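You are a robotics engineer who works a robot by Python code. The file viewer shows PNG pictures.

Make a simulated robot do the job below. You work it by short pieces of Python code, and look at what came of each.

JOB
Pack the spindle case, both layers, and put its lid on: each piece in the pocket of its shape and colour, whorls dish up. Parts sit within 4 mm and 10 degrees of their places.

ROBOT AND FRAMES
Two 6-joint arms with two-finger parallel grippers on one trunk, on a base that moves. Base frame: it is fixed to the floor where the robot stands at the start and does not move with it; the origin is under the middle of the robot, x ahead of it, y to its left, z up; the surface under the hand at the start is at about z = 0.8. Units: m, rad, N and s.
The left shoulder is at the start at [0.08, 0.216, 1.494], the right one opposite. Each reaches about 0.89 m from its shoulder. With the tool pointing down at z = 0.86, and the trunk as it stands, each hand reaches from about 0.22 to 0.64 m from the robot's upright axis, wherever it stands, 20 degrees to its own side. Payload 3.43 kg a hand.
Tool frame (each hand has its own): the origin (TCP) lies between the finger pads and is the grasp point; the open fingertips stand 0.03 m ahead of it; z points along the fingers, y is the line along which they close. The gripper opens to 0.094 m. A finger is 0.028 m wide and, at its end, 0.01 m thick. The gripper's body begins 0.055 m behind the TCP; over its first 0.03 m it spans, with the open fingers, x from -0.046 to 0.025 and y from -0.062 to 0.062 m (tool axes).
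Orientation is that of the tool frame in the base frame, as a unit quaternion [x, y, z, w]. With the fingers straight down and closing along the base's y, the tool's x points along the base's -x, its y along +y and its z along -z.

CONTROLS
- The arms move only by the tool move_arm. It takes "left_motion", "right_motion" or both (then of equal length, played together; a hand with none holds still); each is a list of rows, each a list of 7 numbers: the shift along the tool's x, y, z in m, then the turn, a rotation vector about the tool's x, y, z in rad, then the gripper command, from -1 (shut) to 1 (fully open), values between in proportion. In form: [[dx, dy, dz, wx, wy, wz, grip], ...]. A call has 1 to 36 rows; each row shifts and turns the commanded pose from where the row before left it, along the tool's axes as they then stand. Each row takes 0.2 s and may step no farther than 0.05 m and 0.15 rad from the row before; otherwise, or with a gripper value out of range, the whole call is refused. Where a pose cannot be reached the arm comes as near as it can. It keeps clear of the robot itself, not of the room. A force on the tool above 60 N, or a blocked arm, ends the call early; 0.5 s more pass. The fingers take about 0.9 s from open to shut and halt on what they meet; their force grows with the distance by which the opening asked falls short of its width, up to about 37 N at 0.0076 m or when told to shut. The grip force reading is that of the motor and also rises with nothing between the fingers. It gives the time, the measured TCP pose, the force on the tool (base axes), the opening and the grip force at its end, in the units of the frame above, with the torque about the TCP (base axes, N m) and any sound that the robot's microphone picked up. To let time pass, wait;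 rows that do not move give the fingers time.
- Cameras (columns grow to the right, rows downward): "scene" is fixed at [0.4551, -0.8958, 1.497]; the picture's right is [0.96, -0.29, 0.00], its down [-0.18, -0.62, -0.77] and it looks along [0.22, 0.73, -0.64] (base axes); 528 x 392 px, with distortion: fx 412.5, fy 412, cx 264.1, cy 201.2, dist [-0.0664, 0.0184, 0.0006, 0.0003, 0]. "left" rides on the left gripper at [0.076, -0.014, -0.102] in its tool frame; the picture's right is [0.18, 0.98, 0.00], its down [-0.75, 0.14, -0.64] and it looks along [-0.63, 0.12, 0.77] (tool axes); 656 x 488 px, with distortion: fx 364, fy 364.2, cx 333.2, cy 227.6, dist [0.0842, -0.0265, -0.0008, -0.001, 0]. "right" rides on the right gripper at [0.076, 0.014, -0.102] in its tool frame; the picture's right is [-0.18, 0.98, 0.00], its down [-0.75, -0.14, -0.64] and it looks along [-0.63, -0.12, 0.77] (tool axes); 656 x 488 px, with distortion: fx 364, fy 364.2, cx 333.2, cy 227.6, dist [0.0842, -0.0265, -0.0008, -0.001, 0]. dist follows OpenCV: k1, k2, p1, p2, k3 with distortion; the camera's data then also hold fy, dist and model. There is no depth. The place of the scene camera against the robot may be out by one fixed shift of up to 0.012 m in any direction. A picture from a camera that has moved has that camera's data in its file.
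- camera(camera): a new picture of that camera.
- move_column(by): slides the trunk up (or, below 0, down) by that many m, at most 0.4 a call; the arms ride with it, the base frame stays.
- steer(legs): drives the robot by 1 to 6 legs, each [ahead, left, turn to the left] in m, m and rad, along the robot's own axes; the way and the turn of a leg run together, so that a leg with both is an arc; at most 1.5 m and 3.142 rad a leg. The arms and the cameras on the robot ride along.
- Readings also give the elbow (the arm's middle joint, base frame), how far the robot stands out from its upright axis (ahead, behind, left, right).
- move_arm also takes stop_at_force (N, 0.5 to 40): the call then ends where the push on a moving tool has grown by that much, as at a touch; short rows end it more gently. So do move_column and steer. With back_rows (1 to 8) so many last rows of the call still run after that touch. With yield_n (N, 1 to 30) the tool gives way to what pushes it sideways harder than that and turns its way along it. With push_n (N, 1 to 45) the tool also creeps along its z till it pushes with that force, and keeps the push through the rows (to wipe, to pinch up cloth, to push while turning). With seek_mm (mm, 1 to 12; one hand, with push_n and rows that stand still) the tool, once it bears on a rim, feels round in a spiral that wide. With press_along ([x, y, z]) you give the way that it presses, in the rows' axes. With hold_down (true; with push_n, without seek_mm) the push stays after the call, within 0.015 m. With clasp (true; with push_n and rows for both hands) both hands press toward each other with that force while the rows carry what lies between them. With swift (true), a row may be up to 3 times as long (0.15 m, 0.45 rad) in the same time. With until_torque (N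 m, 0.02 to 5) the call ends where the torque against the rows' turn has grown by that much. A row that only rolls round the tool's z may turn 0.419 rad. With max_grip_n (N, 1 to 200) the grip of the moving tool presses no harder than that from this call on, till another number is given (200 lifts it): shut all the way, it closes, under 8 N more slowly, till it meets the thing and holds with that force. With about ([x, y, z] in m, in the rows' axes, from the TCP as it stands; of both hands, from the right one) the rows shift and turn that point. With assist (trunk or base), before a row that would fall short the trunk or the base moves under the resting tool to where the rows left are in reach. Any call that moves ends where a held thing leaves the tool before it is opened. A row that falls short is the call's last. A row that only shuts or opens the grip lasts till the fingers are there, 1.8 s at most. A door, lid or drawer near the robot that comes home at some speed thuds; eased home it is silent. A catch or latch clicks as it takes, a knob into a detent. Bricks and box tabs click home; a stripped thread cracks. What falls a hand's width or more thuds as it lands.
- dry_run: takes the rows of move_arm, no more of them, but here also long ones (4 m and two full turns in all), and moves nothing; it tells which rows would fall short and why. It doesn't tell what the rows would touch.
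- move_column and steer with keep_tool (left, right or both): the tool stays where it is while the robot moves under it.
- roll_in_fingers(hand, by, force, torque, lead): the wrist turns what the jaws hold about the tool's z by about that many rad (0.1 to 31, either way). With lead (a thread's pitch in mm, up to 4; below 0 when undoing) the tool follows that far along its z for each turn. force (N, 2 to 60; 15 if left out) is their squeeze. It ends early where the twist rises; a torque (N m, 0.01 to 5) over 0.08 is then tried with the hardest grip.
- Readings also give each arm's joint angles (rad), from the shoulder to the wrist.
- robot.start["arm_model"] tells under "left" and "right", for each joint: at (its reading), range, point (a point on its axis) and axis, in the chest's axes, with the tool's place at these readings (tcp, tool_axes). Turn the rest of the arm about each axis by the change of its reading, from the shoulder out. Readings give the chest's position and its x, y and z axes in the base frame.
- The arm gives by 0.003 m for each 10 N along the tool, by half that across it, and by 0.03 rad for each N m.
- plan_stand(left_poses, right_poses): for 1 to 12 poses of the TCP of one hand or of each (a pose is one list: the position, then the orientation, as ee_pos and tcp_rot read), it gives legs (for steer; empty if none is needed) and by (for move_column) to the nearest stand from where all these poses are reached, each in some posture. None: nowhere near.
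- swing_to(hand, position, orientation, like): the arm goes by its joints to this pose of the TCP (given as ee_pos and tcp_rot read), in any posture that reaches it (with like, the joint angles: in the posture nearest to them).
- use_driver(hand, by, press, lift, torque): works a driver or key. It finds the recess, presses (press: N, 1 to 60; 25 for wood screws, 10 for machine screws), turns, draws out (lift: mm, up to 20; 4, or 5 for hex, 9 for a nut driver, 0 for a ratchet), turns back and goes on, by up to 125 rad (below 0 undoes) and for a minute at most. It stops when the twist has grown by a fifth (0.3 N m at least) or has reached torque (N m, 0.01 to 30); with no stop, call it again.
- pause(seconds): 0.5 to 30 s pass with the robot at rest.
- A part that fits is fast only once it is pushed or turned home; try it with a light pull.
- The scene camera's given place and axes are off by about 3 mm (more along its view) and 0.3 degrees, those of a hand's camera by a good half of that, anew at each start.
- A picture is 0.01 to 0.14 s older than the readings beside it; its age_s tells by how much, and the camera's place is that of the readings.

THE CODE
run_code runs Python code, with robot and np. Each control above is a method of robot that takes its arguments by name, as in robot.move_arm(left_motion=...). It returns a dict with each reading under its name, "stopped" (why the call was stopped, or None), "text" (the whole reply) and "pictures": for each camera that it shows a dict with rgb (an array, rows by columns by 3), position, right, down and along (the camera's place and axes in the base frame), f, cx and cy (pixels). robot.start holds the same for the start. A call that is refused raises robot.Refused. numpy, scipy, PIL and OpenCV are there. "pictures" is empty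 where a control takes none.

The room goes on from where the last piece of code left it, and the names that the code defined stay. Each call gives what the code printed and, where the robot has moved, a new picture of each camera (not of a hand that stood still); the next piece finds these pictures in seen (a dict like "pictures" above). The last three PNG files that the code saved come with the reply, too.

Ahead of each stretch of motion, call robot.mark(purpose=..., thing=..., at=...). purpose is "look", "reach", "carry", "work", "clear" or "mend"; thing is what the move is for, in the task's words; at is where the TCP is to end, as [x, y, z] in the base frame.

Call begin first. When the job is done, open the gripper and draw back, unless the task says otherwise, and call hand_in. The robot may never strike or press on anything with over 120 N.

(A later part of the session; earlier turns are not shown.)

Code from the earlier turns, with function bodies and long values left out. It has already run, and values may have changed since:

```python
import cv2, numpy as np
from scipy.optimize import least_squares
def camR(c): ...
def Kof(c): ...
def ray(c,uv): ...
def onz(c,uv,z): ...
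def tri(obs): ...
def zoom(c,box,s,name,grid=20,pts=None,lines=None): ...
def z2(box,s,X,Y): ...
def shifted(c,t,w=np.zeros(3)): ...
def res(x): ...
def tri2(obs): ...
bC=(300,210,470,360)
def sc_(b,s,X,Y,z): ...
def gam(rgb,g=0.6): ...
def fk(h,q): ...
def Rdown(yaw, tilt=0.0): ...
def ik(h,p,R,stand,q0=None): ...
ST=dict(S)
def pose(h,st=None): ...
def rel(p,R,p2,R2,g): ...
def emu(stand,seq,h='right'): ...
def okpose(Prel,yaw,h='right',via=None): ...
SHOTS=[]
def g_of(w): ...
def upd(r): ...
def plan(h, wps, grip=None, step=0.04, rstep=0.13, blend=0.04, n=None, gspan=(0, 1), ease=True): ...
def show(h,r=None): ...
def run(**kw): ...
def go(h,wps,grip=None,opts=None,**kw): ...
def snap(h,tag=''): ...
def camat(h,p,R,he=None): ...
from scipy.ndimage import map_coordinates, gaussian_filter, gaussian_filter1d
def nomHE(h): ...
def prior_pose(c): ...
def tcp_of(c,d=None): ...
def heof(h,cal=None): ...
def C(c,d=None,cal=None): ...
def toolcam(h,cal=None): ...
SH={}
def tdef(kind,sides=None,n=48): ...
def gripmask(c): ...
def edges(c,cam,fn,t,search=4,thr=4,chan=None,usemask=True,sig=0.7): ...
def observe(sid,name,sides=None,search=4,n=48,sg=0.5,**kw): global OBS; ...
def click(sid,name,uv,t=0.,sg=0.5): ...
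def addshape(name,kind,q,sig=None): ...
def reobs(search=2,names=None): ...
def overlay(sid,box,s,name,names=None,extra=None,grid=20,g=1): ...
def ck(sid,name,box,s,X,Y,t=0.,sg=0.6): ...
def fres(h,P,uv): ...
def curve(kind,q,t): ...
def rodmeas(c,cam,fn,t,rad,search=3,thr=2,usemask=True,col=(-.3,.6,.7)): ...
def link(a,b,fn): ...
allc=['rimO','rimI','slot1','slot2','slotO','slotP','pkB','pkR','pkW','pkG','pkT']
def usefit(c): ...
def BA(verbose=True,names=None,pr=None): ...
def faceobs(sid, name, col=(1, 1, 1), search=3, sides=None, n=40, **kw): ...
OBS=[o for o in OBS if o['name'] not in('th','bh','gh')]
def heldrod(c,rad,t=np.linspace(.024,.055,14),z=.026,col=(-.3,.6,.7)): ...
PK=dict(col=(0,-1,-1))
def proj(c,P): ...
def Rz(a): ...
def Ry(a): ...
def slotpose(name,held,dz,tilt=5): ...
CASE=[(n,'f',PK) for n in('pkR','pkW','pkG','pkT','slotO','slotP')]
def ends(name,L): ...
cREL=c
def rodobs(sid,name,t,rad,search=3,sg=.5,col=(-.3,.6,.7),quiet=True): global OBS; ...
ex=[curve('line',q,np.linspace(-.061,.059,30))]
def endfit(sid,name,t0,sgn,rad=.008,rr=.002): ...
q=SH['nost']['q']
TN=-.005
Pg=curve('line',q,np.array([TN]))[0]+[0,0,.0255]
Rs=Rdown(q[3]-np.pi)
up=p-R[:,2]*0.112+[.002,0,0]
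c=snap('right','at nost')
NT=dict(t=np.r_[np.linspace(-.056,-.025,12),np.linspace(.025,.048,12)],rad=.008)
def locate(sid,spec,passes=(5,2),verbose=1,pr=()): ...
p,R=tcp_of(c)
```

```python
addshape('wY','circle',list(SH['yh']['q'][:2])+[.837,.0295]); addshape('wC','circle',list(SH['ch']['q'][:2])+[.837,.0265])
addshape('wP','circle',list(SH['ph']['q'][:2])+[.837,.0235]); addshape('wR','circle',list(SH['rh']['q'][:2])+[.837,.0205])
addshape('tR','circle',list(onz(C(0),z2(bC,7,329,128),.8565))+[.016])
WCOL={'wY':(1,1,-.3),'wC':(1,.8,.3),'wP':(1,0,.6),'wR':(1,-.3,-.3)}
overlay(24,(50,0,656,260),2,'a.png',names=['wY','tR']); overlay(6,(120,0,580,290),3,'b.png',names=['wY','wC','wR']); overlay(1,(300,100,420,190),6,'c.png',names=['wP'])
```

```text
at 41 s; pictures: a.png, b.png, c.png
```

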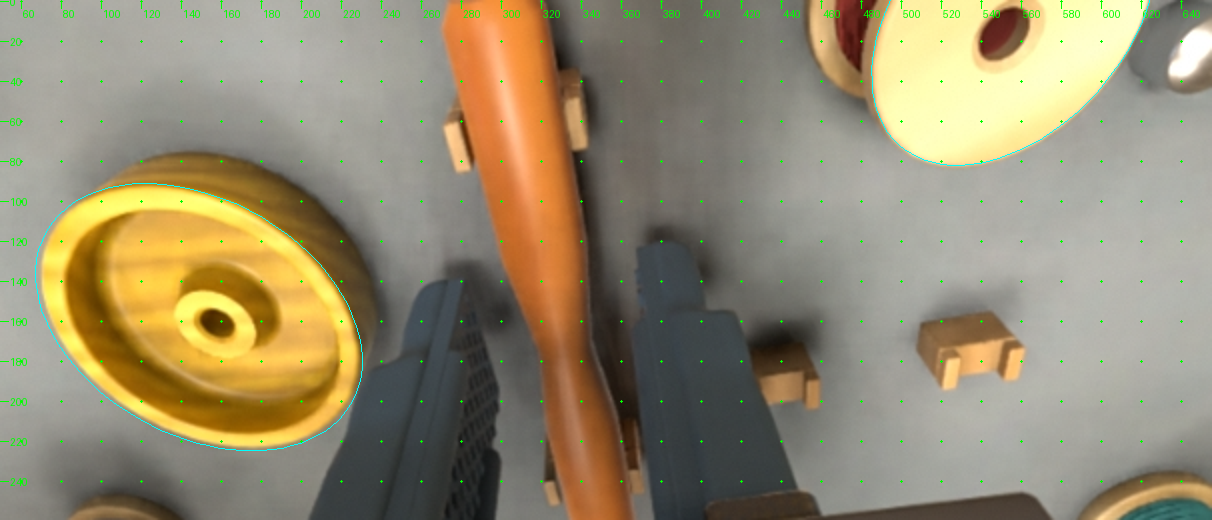

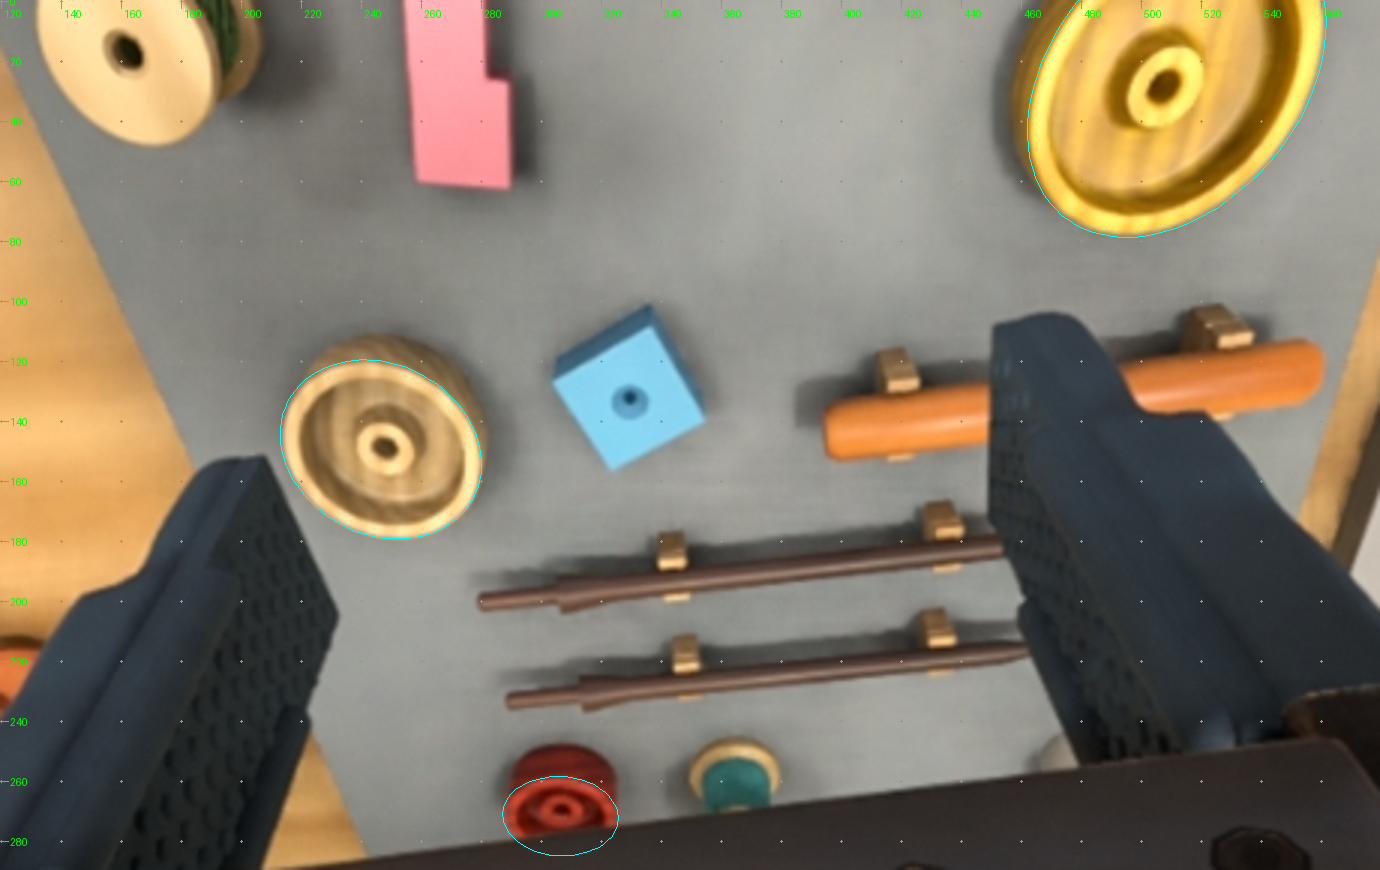

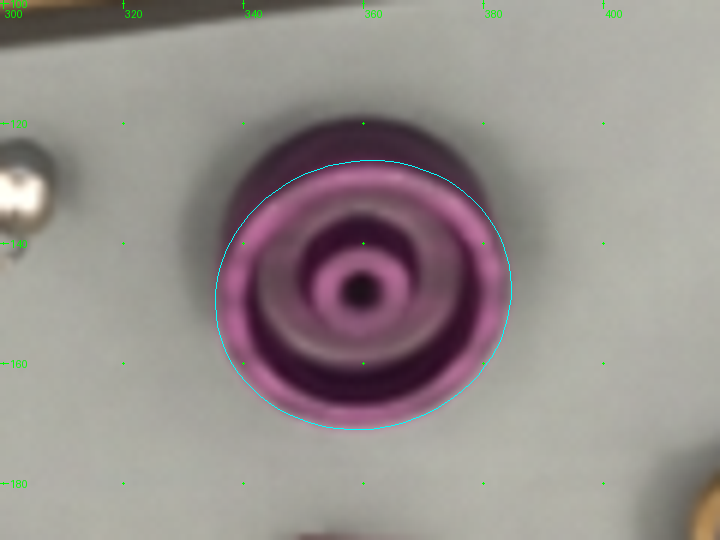

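```python
WCOL={'wY':(1,.6,-.7),'wC':(1,.5,-.2),'wP':(1,-.8,0),'wR':(1,-.8,0)}
for n,r_ in(('wY',.0287),('wC',.0257),('wP',.0227),('wR',.0197)): SH[n]['q'][3]=r_
for s in(3,2):
    for n,ids in(('wY',(0,4,5,6,24)),('wC',(0,5,6,9)),('wP',(0,1,9)),('wR',(0,5,6))):
        for sid in ids: faceobs(sid,n,col=WCOL[n],search=s,sg=.7)
    for sid in(0,24): faceobs(sid,'tR',search=s)
    BA(0)
BA(1,pr=['wY','wC','wP','wR','tR','nost'])
p,R=usefit(SHOTS[24]); a=R.T@(curve('line',SH['nost']['q'],np.array([TN]))[0]-p); print(a)
r=run(right_motion=[[a[0],a[1],a[2]-.0255,0,0,0,g_of(0.024)],[0,0,0,0,0,0,-1]],max_grip_n=12)
c=snap('right','closed nost')
locate(c['id'],[('tR','f'),('wY','f',dict(col=WCOL['wY'],sg=.7))])
p,R=usefit(c); HELD=R.T@(curve('line',SH['nost']['q'],np.array([TN]))[0]-p); print(HELD); HELD[1]=0
print(heldrod(c,.008,t=np.linspace(.025,.05,10),z=HELD[2],col=(-.7,-.1,.7)))
```

```text
right [-0.83  1.82 -1.39  3.05 -1.45  2.01] sd [0.36 0.21 0.77 0.92 0.9  1.02]
23 [-0.17 -0.5  -0.61 -0.22  0.17 -0.06] [ 0.5762 -0.0752  0.8523]
24 [-0.43  0.73  0.19  0.02  0.1  -0.37] [ 0.7523 -0.353   0.8611]
wY [ 0.6843 -0.3359  0.8364  0.029 ] sd [0.3 0.4 0.8 0.1] [(0, 40, 0.13), (4, 31, 0.1), (5, 23, 0.07), (6, 26, 0.08), (24, 34, 0.15)]
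wC [ 0.734  -0.5317  0.8372  0.0259] sd [0.3 0.4 0.9 0.1] [(0, 40, 0.2), (5, 40, 0.06), (6, 40, 0.06), (9, 34, 0.19)]
wP [ 0.5497 -0.4663  0.8371  0.0228] sd [0.4 0.4 0.9 0.2] [(0, 34, 0.31), (1, 39, 0.24), (9, 10, 0.11)]
wR [ 0.8821 -0.5179  0.8368  0.0202] sd [0.9 0.5 1.2 0.2] [(0, 40, 0.19), (5, 40, 0.14), (6, 22, 0.26)]
tR [ 0.8209 -0.3127  0.8562  0.016 ] sd [0.5 0.4 1.  0.1] [(0, 40, 0.18), (24, 22, 0.07)]
nost [ 0.7528 -0.349   0.8376  1.513 ] sd [0.3 0.  0.8 1.8] [(5, 20, 0.09), (6, 11, 0.08), (9, 8, 0.14), (10, 7, 0.04), (11, 7, 0.02), (17, 5, 0.27), (19, 6, 0.09), (24, 12, 0.07)]
[-0.0011  0.0003  0.0235]
right t=43.5 p [ 0.7522 -0.3536  0.863 ] ypr [-93.16   0.07  -0.25] w 0.0135 gf 10.4 F [-0.3, -0.2, -0.6] chest z 1.4536 stopped: None
  >> ["right joints allow a turn about the tool's z of: [1.396, -4.538]"]
shot 25 tcp [ 0.7525 -0.3546  0.8633] d [-0.47  0.27 -0.4   0.03  0.01 -0.13] sd [0.29 0.31 0.36 1.19 1.13 1.03] [('tR', 21, 0.07), ('wY', 40, 0.23)]
[0.0005 0.0001 0.0257]
[[ 0.025  -0.0001  0.0156]
 [ 0.0278 -0.0001  0.0156]
 [ 0.0306 -0.      0.0156]
 [ 0.0334 -0.      0.0156]
 [ 0.0361 -0.0001  0.0156]
 [ 0.0389 -0.0005  0.0148]
 [ 0.0417 -0.0005  0.0149]
 [ 0.0445 -0.0004  0.015 ]
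 [ 0.0473 -0.0004  0.0151]
 [ 0.05    0.0001  0.0158]]
at 44 s; pictures: scene, right
```

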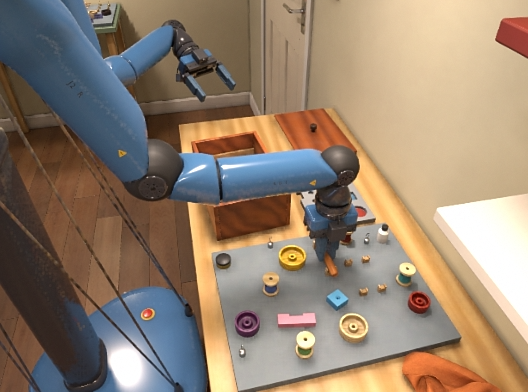

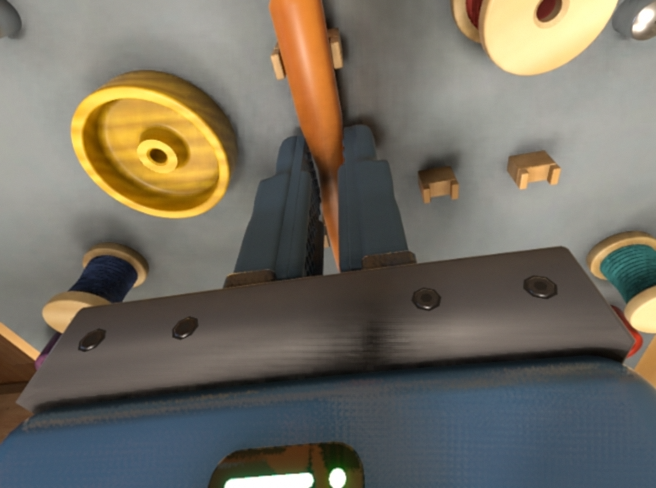

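```python
P,Rp=slotpose('slotO',HELD,0.02,tilt=0)
robot.mark(purpose='carry',thing='orange stick',at=list(P-[0,0,.012]))
r=go('right',[(p+[0,0,.06],R),((0.745,-0.335,0.968),R),(np.r_[P[:2],0.968],Rp),(P,Rp)],blend=0.05)
c=snap('right','pre slotO')
CASE=[(n,'f',PK) for n in('pkB','pkR','pkW','pkG','pkT','slotP')]
locate(c['id'],CASE); p,R=usefit(c); print('ends rel. slot',ends('slotO',.06))
print(heldrod(c,.008,t=np.linspace(.025,.05,10),z=HELD[2],col=(-.7,-.1,.7)) if False else '')
overlay(c['id'],(100,0,656,300),2,'a.png',names=allc)
```

```text
right t=47.1 p [ 0.6283 -0.0281  0.8662] ypr [-88.87  -0.17   0.32] w 0.0135 gf 10.3 F [-0.4, -0.2, -0.1] chest z 1.4536 stopped: None
  >> ["right joints allow a turn about the tool's z of: [0.698, -5.236]"]
shot 26 tcp [ 0.6285 -0.0286  0.8662] d [ 0.02 -0.18  0.2   0.07 -0.02 -0.12] sd [0.29 0.37 0.45 1.18 1.19 1.12] [('pkB', 18, 0.11), ('pkR', 39, 0.11), ('pkW', 17, 0.08)]
ends rel. slot [array([ 0.0006, -0.059 ,  0.0219]), array([0.0007, 0.061 , 0.0216])]
at 47 s; pictures: scene, right, a.png
```

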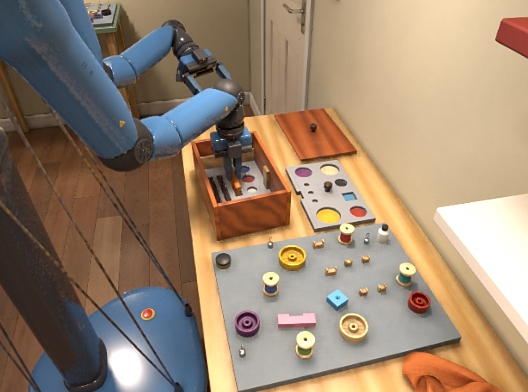

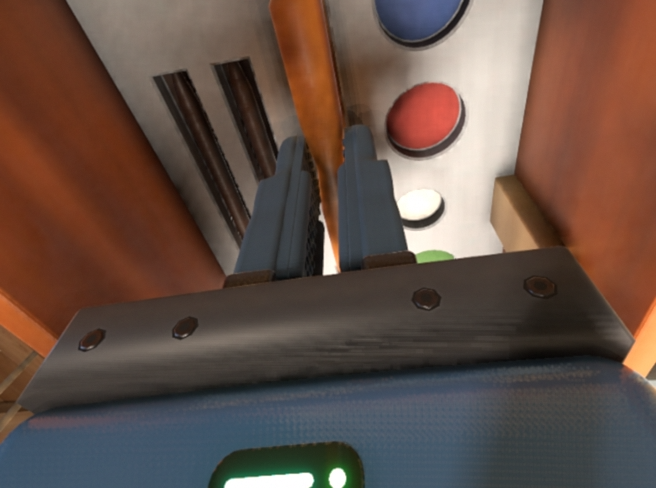

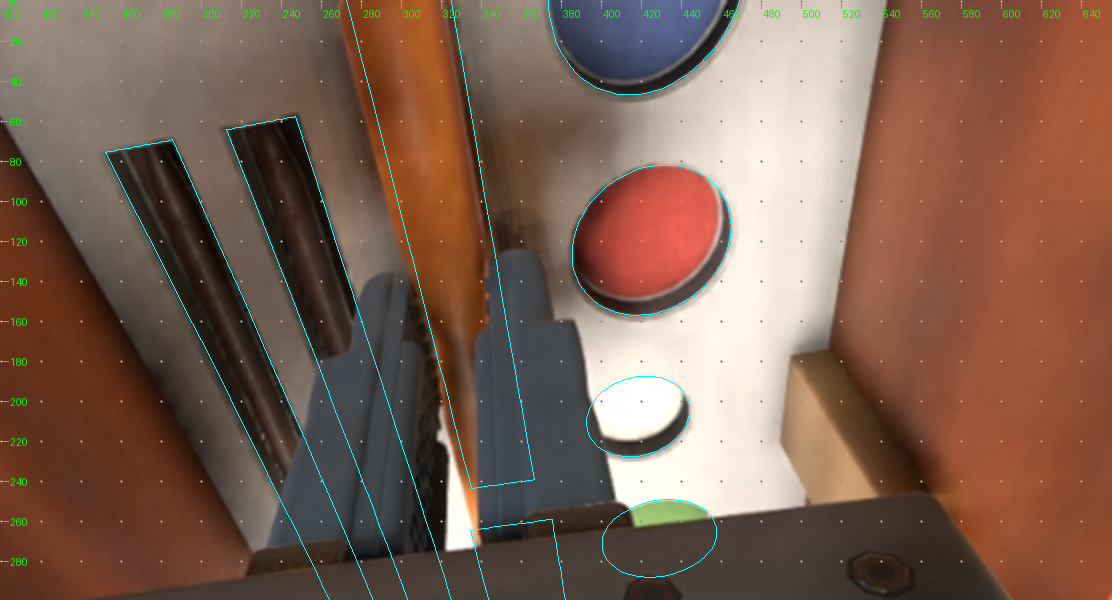

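```python
zoom(gam(SHOTS[26]['rgb'],.5),(130,40,290,200),6,'a.png',grid=0)
P,Rp=slotpose('slotO',HELD,0.0072,tilt=0)
r=go('right',[(P,Rp)],n=3,opts=dict(stop_at_force=4))
c=snap('right','in slotO'); locate(c['id'],CASE); p,R=usefit(c); e=ends('slotO',.06); print('ends rel. slot',e)
if r['stopped'] is None and np.abs(np.mean(e,0)[:2]).max()<0.001:
    robot.mark(purpose='clear',thing='orange stick',at=[0.628,-0.029,0.965])
    r=run(right_motion=[[0,0,0,0,0,0,g_of(0.021)],[0,0,0,0,0,0,g_of(0.021)]])
    c=snap('right','released nost'); locate(c['id'],CASE); cREL=c
```

```text
right t=48.1 p [ 0.6279 -0.0307  0.8518] ypr [-88.87   0.    -0.16] w 0.0135 gf 10.2 F [-0.8, 0.7, -0.5] chest z 1.4536 stopped: None
  >> ["right joints allow a turn about the tool's z of: [0.698, -5.236]"]
shot 27 tcp [ 0.6279 -0.0306  0.8515] d [ 0.11 -0.16  0.3   0.01 -0.    0.02] sd [0.27 0.33 0.39 1.17 1.19 1.05] [('pkB', 17, 0.1), ('pkR', 39, 0.14), ('pkW', 16, 0.09)]
ends rel. slot [array([-0.0002, -0.0609,  0.0071]), array([-0.0001,  0.0591,  0.0072])]
right t=49.2 p [ 0.6281 -0.0306  0.8515] ypr [-88.87   0.    -0.16] w 0.0204 gf 0.1 F [0.2, 0.1, 0.3] chest z 1.4536 stopped: None
  >> ["right joints allow a turn about the tool's z of: [0.698, -5.236]"]
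shot 28 tcp [ 0.6281 -0.0305  0.8509] d [ 0.09 -0.18 -0.05  0.08  0.02 -0.  ] sd [0.26 0.31 0.39 1.17 1.19 1.01] [('pkB', 17, 0.04), ('pkR', 35, 0.11), ('pkW', 12, 0.12)]
at 49 s; pictures: scene, right, a.png
```

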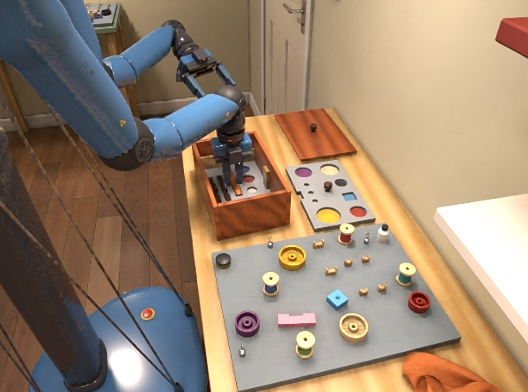

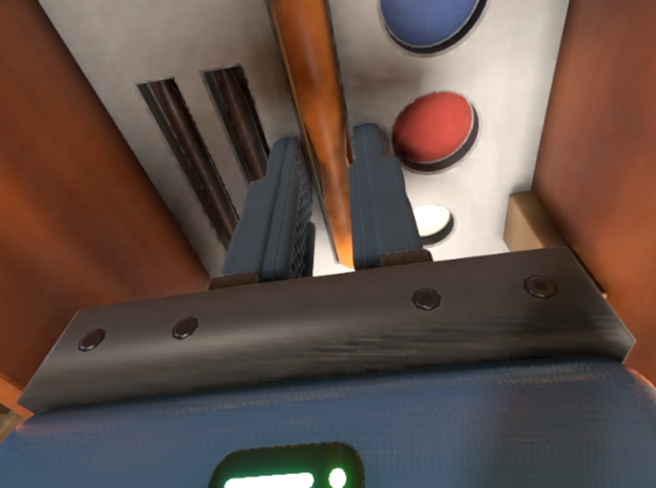

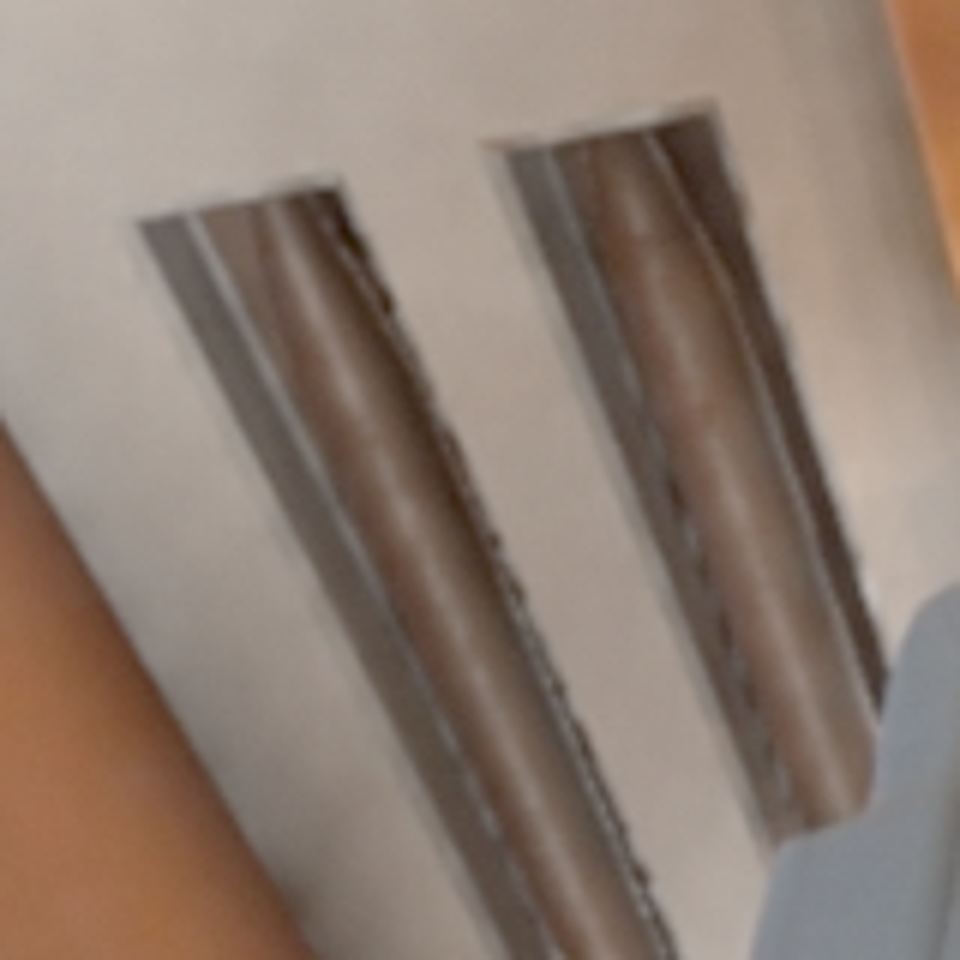

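```python
addshape('flR','circle',list(SH['pkR']['q'][:2])+[.814,.0165])
for sid in(27,15):
    cam=C(sid); q=SH['pkR']['q'] if sid==27 else SH['pkG']['q']; d=q[:2]-cam['position'][:2]; d/=np.linalg.norm(d)
    zz=np.arange(.823,.808,-.0005); P=np.c_[np.tile(q[:2]+d*q[3],(len(zz),1)),zz]; uv=proj(cam,P)
    print(sid,[(round(z_,4),int(map_coordinates(SHOTS[sid]['rgb'].astype(float).mean(2),[[v],[u]],order=1)[0])) for z_,(u,v) in zip(zz,uv)])
q=SH['pink']['q']; Rs=Rdown(q[3]); Pg=q[:3]+Rz(q[3])@[-.016,0,0]+[0,0,.0245]; print(Pg)
p,R=usefit(cREL)
robot.mark(purpose='reach',thing='pink gauge',at=list(Pg))
r=go('right',[(np.r_[p[:2],.965],R),(np.r_[Pg[:2],.955],Rs),(Pg,Rs)],grip=g_of(0.036),gspan=(.3,.5),blend=0.06)
c=snap('right','at pink')
MATS=lambda names:[(n,'f',dict(col=WCOL[n],sg=.7)) if n[0]=='w' else (n,'f') if n[0]=='t' else (n,'e',dict(n=24 if n!='mat' else 150)) for n in names]
locate(c['id'],MATS(['tB','tG','wC','wY','sq','mat'])+[('pink','e',dict(sides=(0,1,3),n=24))])
p,R=usefit(c); print(R.T@(SH['pink']['q'][:3]-p))
overlay(c['id'],(0,0,656,330),2,'a.png')
```

```text
27 [(np.float64(0.823), 230), (np.float64(0.8225), 232), (np.float64(0.822), 228), (np.float64(0.8215), 216), (np.float64(0.821), 196), (np.float64(0.8205), 184), (np.float64(0.82), 178), (np.float64(0.8195), 166), (np.float64(0.819), 140), (np.float64(0.8185), 101), (np.float64(0.818), 80), (np.float64(0.8175), 68), (np.float64(0.817), 68), (np.float64(0.8165), 68), (np.float64(0.816), 68), (np.float64(0.8155), 67), (np.float64(0.815), 67), (np.float64(0.8145), 67), (np.float64(0.814), 65), (np.float64(0.8135), 64), (np.float64(0.813), 70), (np.float64(0.8125), 84), (np.float64(0.812), 104), (np.float64(0.8115), 119), (np.float64(0.811), 117), (np.float64(0.8105), 108), (np.float64(0.81), 96),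 (np.float64(0.8095), 93), (np.float64(0.809), 94), (np.float64(0.8085), 96)]
15 [(np.float64(0.823), 46), (np.float64(0.8225), 46), (np.float64(0.822), 46), (np.float64(0.8215), 46), (np.float64(0.821), 46), (np.float64(0.8205), 45), (np.float64(0.82), 44), (np.float64(0.8195), 44), (np.float64(0.819), 45), (np.float64(0.8185), 45), (np.float64(0.818), 45), (np.float64(0.8175), 45), (np.float64(0.817), 47), (np.float64(0.8165), 48), (np.float64(0.816), 46), (np.float64(0.8155), 37), (np.float64(0.815), 30), (np.float64(0.8145), 26), (np.float64(0.814), 25), (np.float64(0.8135), 24), (np.float64(0.813), 32), (np.float64(0.8125), 52), (np.float64(0.812), 82), (np.float64(0.8115), 97), (np.float64(0.811), 100), (np.float64(0.8105), 92), (np.float64(0.81), 89), (np.float64(0.8095), 89), (np.float64(0.809), 91), (np.float64(0.8085), 94)]
[ 0.6254 -0.4792  0.8547]
right t=54.1 p [ 0.6256 -0.4794  0.8543] ypr [-14.36   0.1   -0.13] w 0.0377 gf 0.0 F [-0.1, -1.1, 0.5] chest z 1.4536 stopped: None
  >> ["right joints allow a turn about the tool's z of: [3.142, -2.793]"]
shot 29 tcp [ 0.6254 -0.4794  0.8551] d [-0.54 -0.11  0.16  0.6   0.06 -0.19] sd [0.35 0.28 0.3  1.06 1.09 1.02] [('tB', 32, 0.16), ('tG', 8, 0.08), ('mat', 12, 0.09), ('pink', 24, 0.16)]
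[-0.016   0.0001  0.0248]
at 54 s; pictures: scene, right, a.png
```

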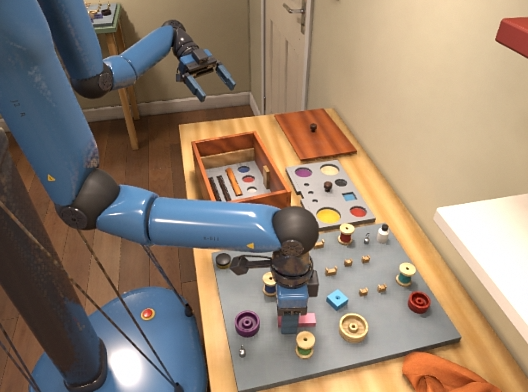

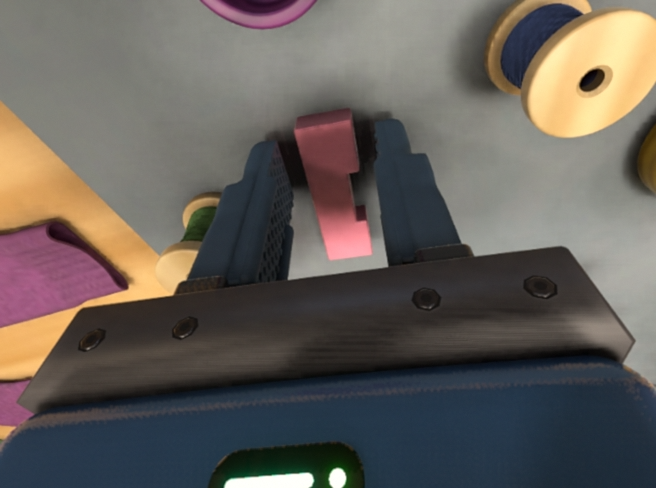

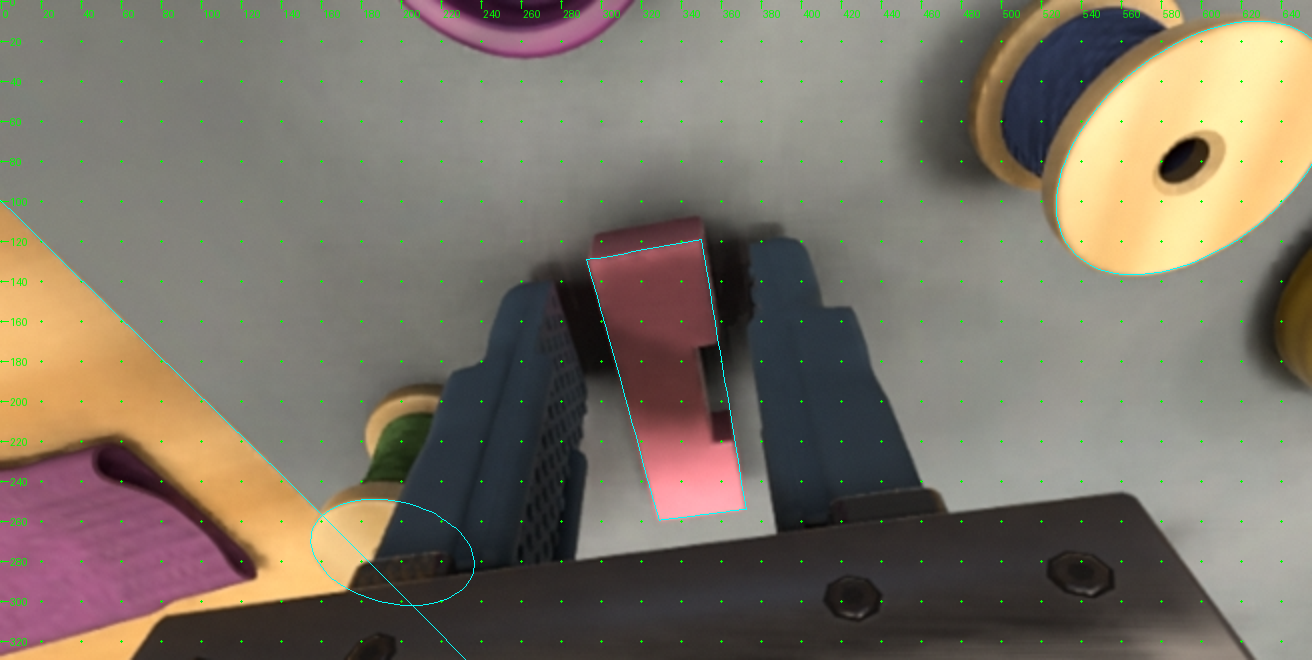

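```python
def fitheld(c,kind,q,free,sides=None,col=None,n=60,passes=(5,2,2),usemask=True,thr=4):
    T=toolcam(c['hand']); q=np.array(q,float)
    for s in passes:
        ch=None
        if col is not None:
            t0=np.array([.5]); u=proj(T,curve(kind,q,t0))[0]; tg=proj(T,curve(kind,q,t0+1e-3))[0]-u
            ch=-np.sign(np.array([tg[1],-tg[0]])@(u-proj(T,q[:3])))*np.array(col)/np.linalg.norm(col)/1.7
        e=edges(c,T,lambda t:curve(kind,q,t),tdef(kind,sides,n),s,thr,chan=ch,usemask=usemask); q0=q.copy()
        def f(v):
            q[free]=v; return np.r_[((proj(T,curve(kind,q,e[:,0]))-e[:,1:3])*e[:,3:5]).sum(1),(v-q0[free])/np.where((np.array(free)==3)&(kind=='rect'),.05,.003)*.3]
        o=least_squares(f,q[free],loss='soft_l1',f_scale=.4,x_scale=1e-3); q[free]=o.x
    print('held',q,'n',len(e),'res',np.median(np.abs(o.fun)).round(2)); return q
def showheld(c,kind,qs,name='a.png',box=(200,40,470,290),s=4,g=.7):
    T=toolcam(c['hand']); zoom(gam(c['rgb'],g),box,s,name,grid=0,lines=[proj(T,curve(kind,q,np.linspace(0,2*np.pi if kind=='circle' else 4,81))) for q in qs])
r=run(right_motion=[[0,0,0,0,0,0,-1]],max_grip_n=12)
c=snap('right','closed pink')
qh=fitheld(c,'rect',[-.016,0,.0248,0,.0697,.0217],[0,1,3],sides=(0,1,3),col=(1,-1,0),thr=2); showheld(c,'rect',[qh])
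p,R=pose('right'); p,R=tcp_of(SHOTS[29]); usefit(SHOTS[29])
HELD=qh[:3].copy()
if 0.019<ST['right_width']<0.023:
    P,Rp=slotpose('slotP',HELD,0.027,tilt=0)
    robot.mark(purpose='carry',thing='pink gauge',at=list(P-[0,0,.02]))
    r=go('right',[(np.r_[p[:2],.93],R),((0.628,-0.33,0.972),Rdown(np.radians(-55))),(np.r_[P[:2],0.972],Rp),(P,Rp)],blend=0.05)
    c=snap('right','pre slotP')
    CASE=[(n,'f',PK) for n in('pkB','pkR','pkW','pkG','pkT')]
    locate(c['id'],CASE); p,R=usefit(c)
    qh=fitheld(c,'rect',qh,[0,1,3],sides=(0,1,3),thr=2); showheld(c,'rect',[qh],'b.png'); print('ends rel. slot',ends('slotP',.035))
```

```text
right t=56.1 p [ 0.6248 -0.4798  0.8544] ypr [-14.36   0.1   -0.13] w 0.0214 gf 10.3 F [0.1, -0.4, 0.3] chest z 1.4536 stopped: None
  >> ["right joints allow a turn about the tool's z of: [3.142, -2.793]"]
held [-0.0157 -0.0002  0.0248 -0.0025  0.0697  0.0217] n 42 res 0.22
right t=59.9 p [ 0.6315 -0.1271  0.8704] ypr [-89.03   0.08   0.08] w 0.0214 gf 10.2 F [-0.4, 1.0, -0.9] chest z 1.4536 stopped: None
  >> ["right joints allow a turn about the tool's z of: [0.873, -5.061]"]
shot 31 tcp [ 0.6316 -0.1264  0.8701] d [-0.48  0.79 -0.3   0.06  0.07  0.82] sd [0.25 0.27 0.4  1.19 1.19 1.08] [('pkW', 13, 0.18), ('pkG', 40, 0.22), ('pkT', 20, 0.09)]
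held [-0.0156  0.0001  0.0248  0.004   0.0697  0.0217] n 42 res 0.26
ends rel. slot [array([ 0.0016, -0.0346,  0.0265]), array([0.0017, 0.0354, 0.0267])]
at 60 s; pictures: scene, right, a.png, b.png
```

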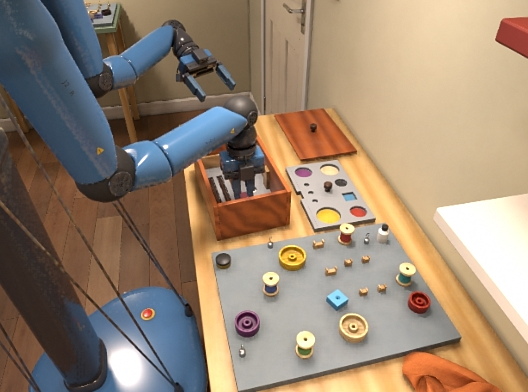

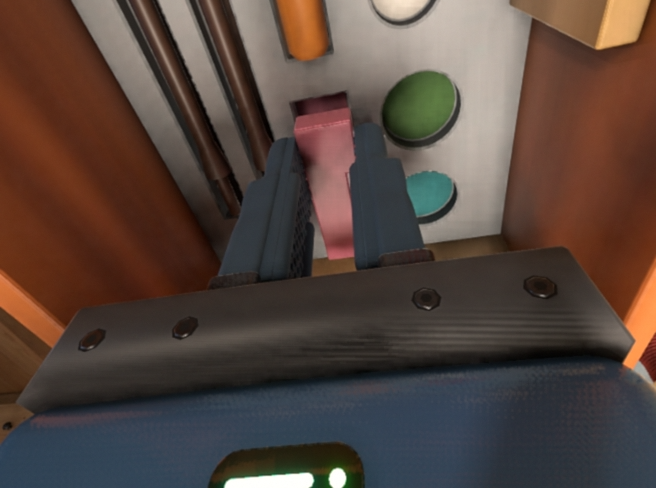

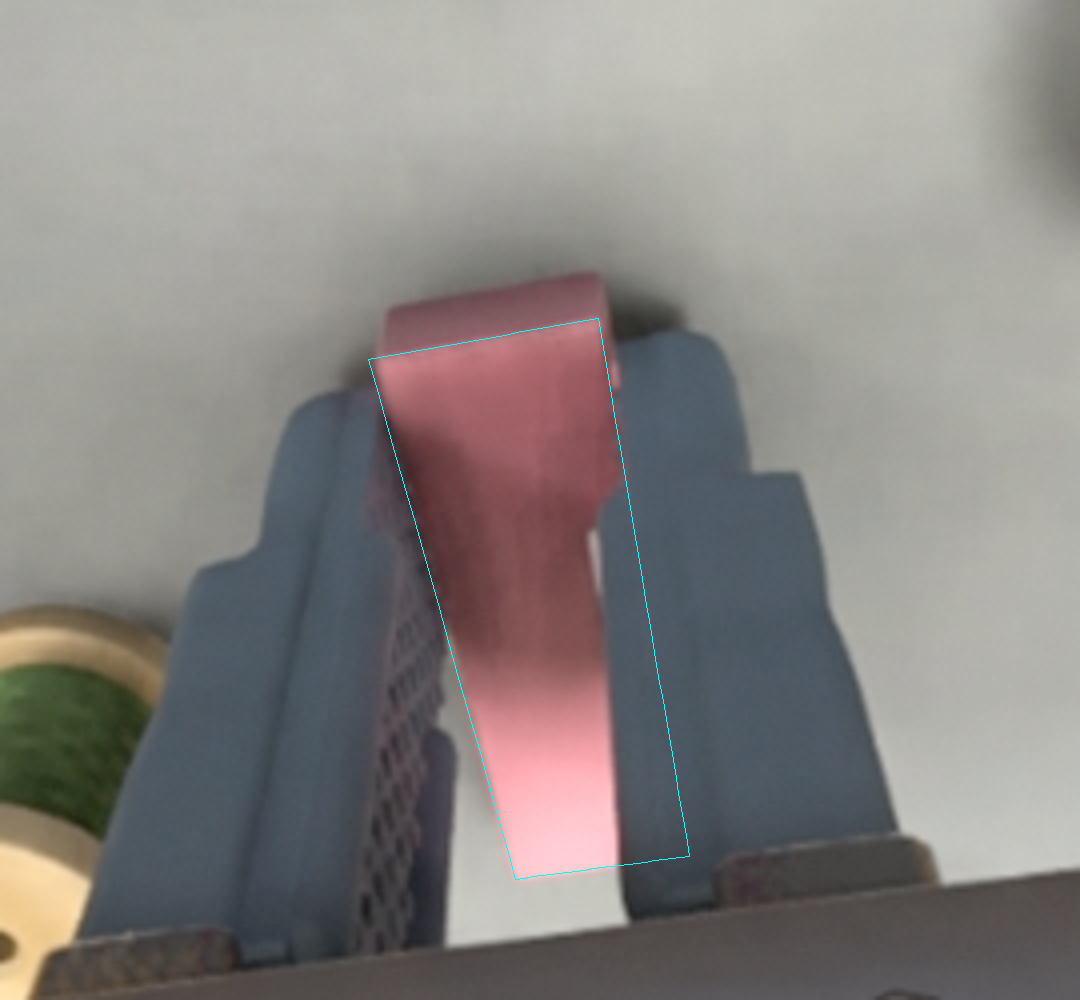

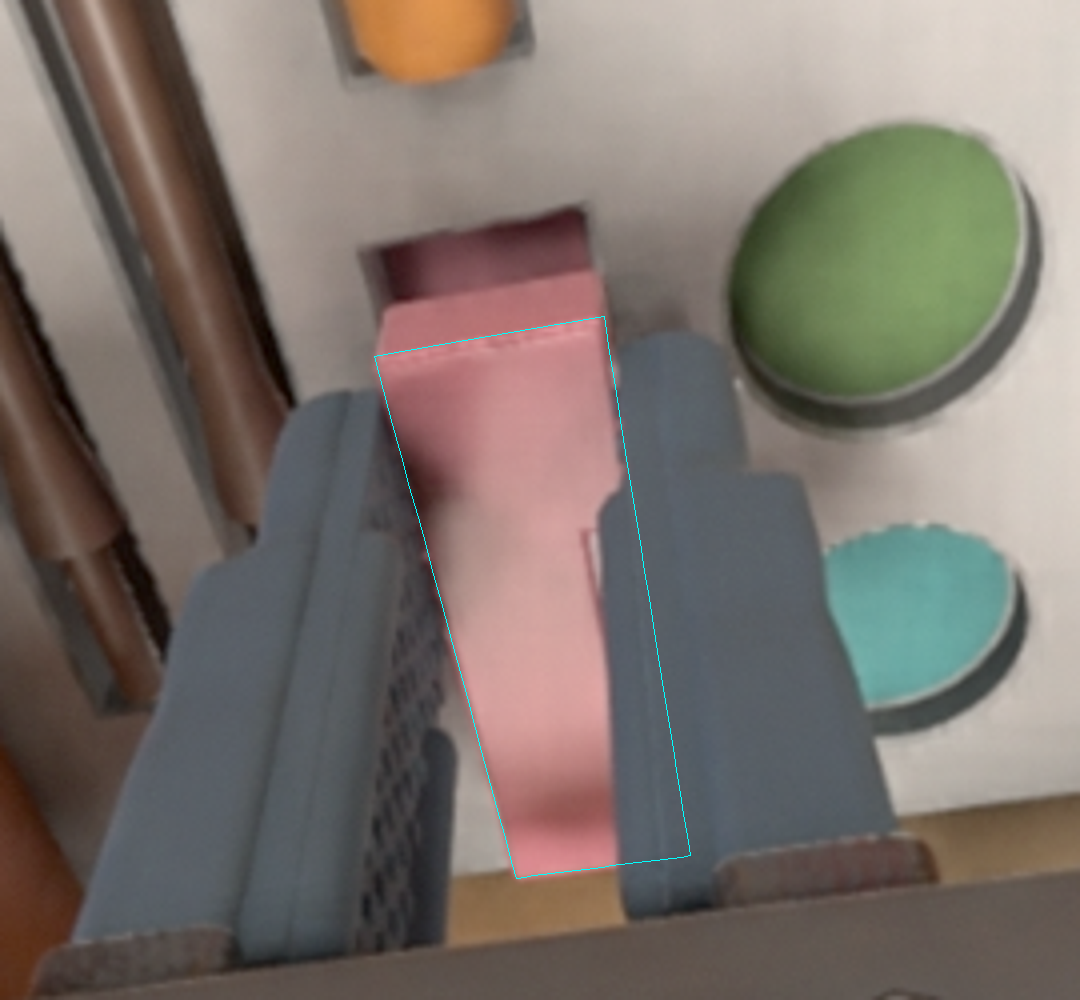

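```python
HELD=np.array([-.0157,0,.0248]); P,Rp=slotpose('slotP',HELD,0.0078,tilt=0)
r=go('right',[(P+[0,0,.011],Rp),(P,Rp)],n=4,blend=0.004,opts=dict(stop_at_force=4))
c=snap('right','in slotP'); locate(c['id'],CASE); p,R=usefit(c); e=ends('slotP',.035); print('ends rel. slot',e)
if r['stopped'] is None and np.abs(np.mean(e,0)[:2]).max()<0.0012:
    robot.mark(purpose='clear',thing='pink gauge',at=[0.63,-0.127,0.965])
    r=run(right_motion=[[0,0,0,0,0,0,g_of(0.027)],[0,0,0,0,0,0,g_of(0.027)]])
    c=snap('right','released pink'); locate(c['id'],CASE); cREL=c
showheld(c,'rect',[qh],'b.png')
```

```text
right t=61.4 p [ 0.6292 -0.1286  0.8571] ypr [-89.03  -0.32  -0.  ] w 0.0214 gf 10.2 F [0.9, 0.2, -0.1] chest z 1.4536 stopped: stopped in row 4 (right hand): the force on the tool changed by as much as was asked; the commanded pose now lies on the row's line, as far along as the tool got
  >> ["right joints allow a turn about the tool's z of: [0.873, -5.061]", "stopped in row 4 (right hand): the force on the tool changed by as much as was asked; the commanded pose now lies on the row's line, as far along as the tool got"]
shot 32 tcp [ 0.6294 -0.1278  0.8571] d [-0.54  0.34  0.1   0.    0.03  0.85] sd [0.24 0.26 0.36 1.18 1.19 1.03] [('pkW', 13, 0.19), ('pkG', 37, 0.2), ('pkT', 20, 0.05)]
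ends rel. slot [array([-0.0005, -0.0361,  0.0139]), array([-0.0004,  0.0339,  0.0136])]
at 61 s; pictures: scene, right, b.png
```

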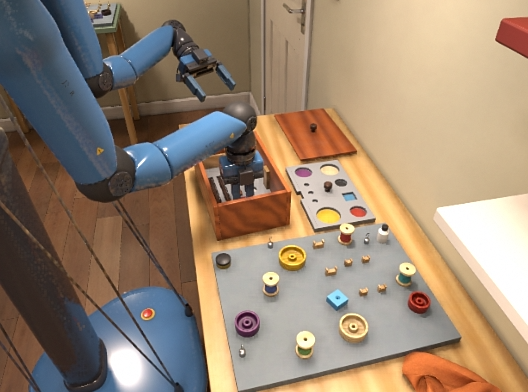

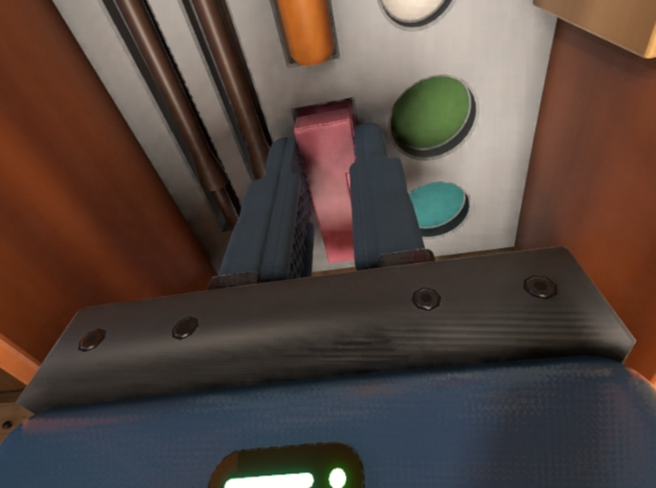

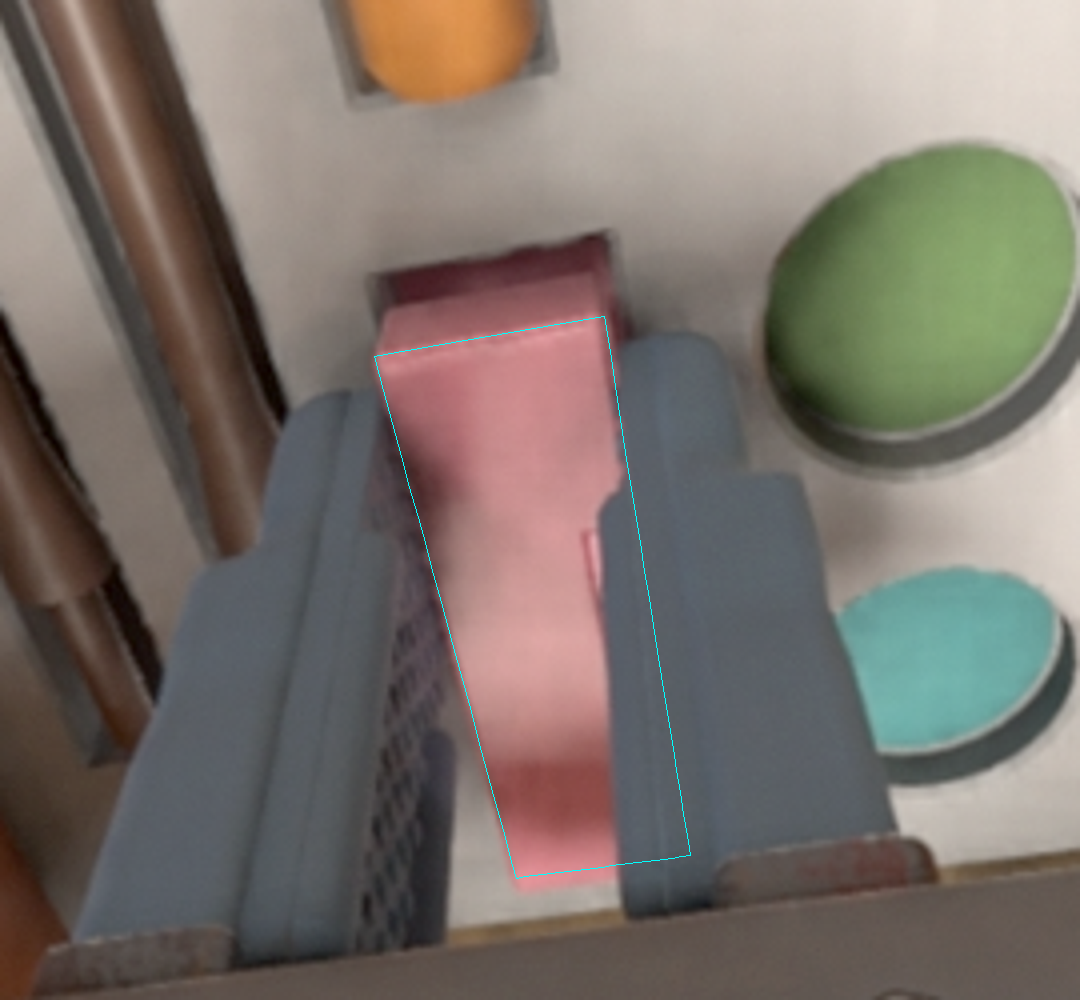

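```python
p,R=pose('right')
r=go('right',[(p+[.0004,.0012,0],R)],n=1)
c=snap('right','slotP shift'); locate(c['id'],CASE); p,R=usefit(c); e=ends('slotP',.035); print('ends rel. slot',e)
if np.abs(np.mean(e,0)[:2]).max()<0.0008:
    r=go('right',[(p+[0,0,-(np.mean(e,0)[2]-.0078)],R)],n=2,opts=dict(stop_at_force=4))
    c=snap('right','in slotP'); locate(c['id'],CASE); p,R=usefit(c); e=ends('slotP',.035); print('ends rel. slot',e)
showheld(c,'rect',[qh],'b.png')
```

```text
right t=61.9 p [ 0.6301 -0.1264  0.8565] ypr [-89.03  -0.32  -0.  ] w 0.0213 gf 10.6 F [-0.2, -0.3, -0.6] chest z 1.4536 stopped: None
  >> ["right joints allow a turn about the tool's z of: [0.873, -5.061]"]
shot 33 tcp [ 0.6299 -0.1264  0.8571] d [-0.42  0.23  0.56 -0.06 -0.03  0.61] sd [0.23 0.25 0.35 1.18 1.19 1.01] [('pkW', 14, 0.18), ('pkG', 37, 0.12), ('pkT', 21, 0.05)]
ends rel. slot [array([ 0.0001, -0.0346,  0.014 ]), array([0.0001, 0.0354, 0.0137])]
right t=62.7 p [ 0.6292 -0.1264  0.8522] ypr [-89.03  -0.32  -0.  ] w 0.0214 gf 10.8 F [-0.2, 0.7, 0.2] chest z 1.4536 stopped: None
  >> ["right joints allow a turn about the tool's z of: [0.873, -5.061]"]
shot 34 tcp [ 0.6294 -0.1262  0.8519] d [-0.28  0.49 -0.35  0.06  0.06  0.74] sd [0.22 0.24 0.33 1.18 1.19 1.  ] [('pkW', 16, 0.18), ('pkG', 35, 0.19), ('pkT', 21, 0.18)]
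ends rel. slot [array([-0.0005, -0.0344,  0.0087]), array([-0.0004,  0.0356,  0.0084])]
at 63 s; pictures: scene, right, b.png
```

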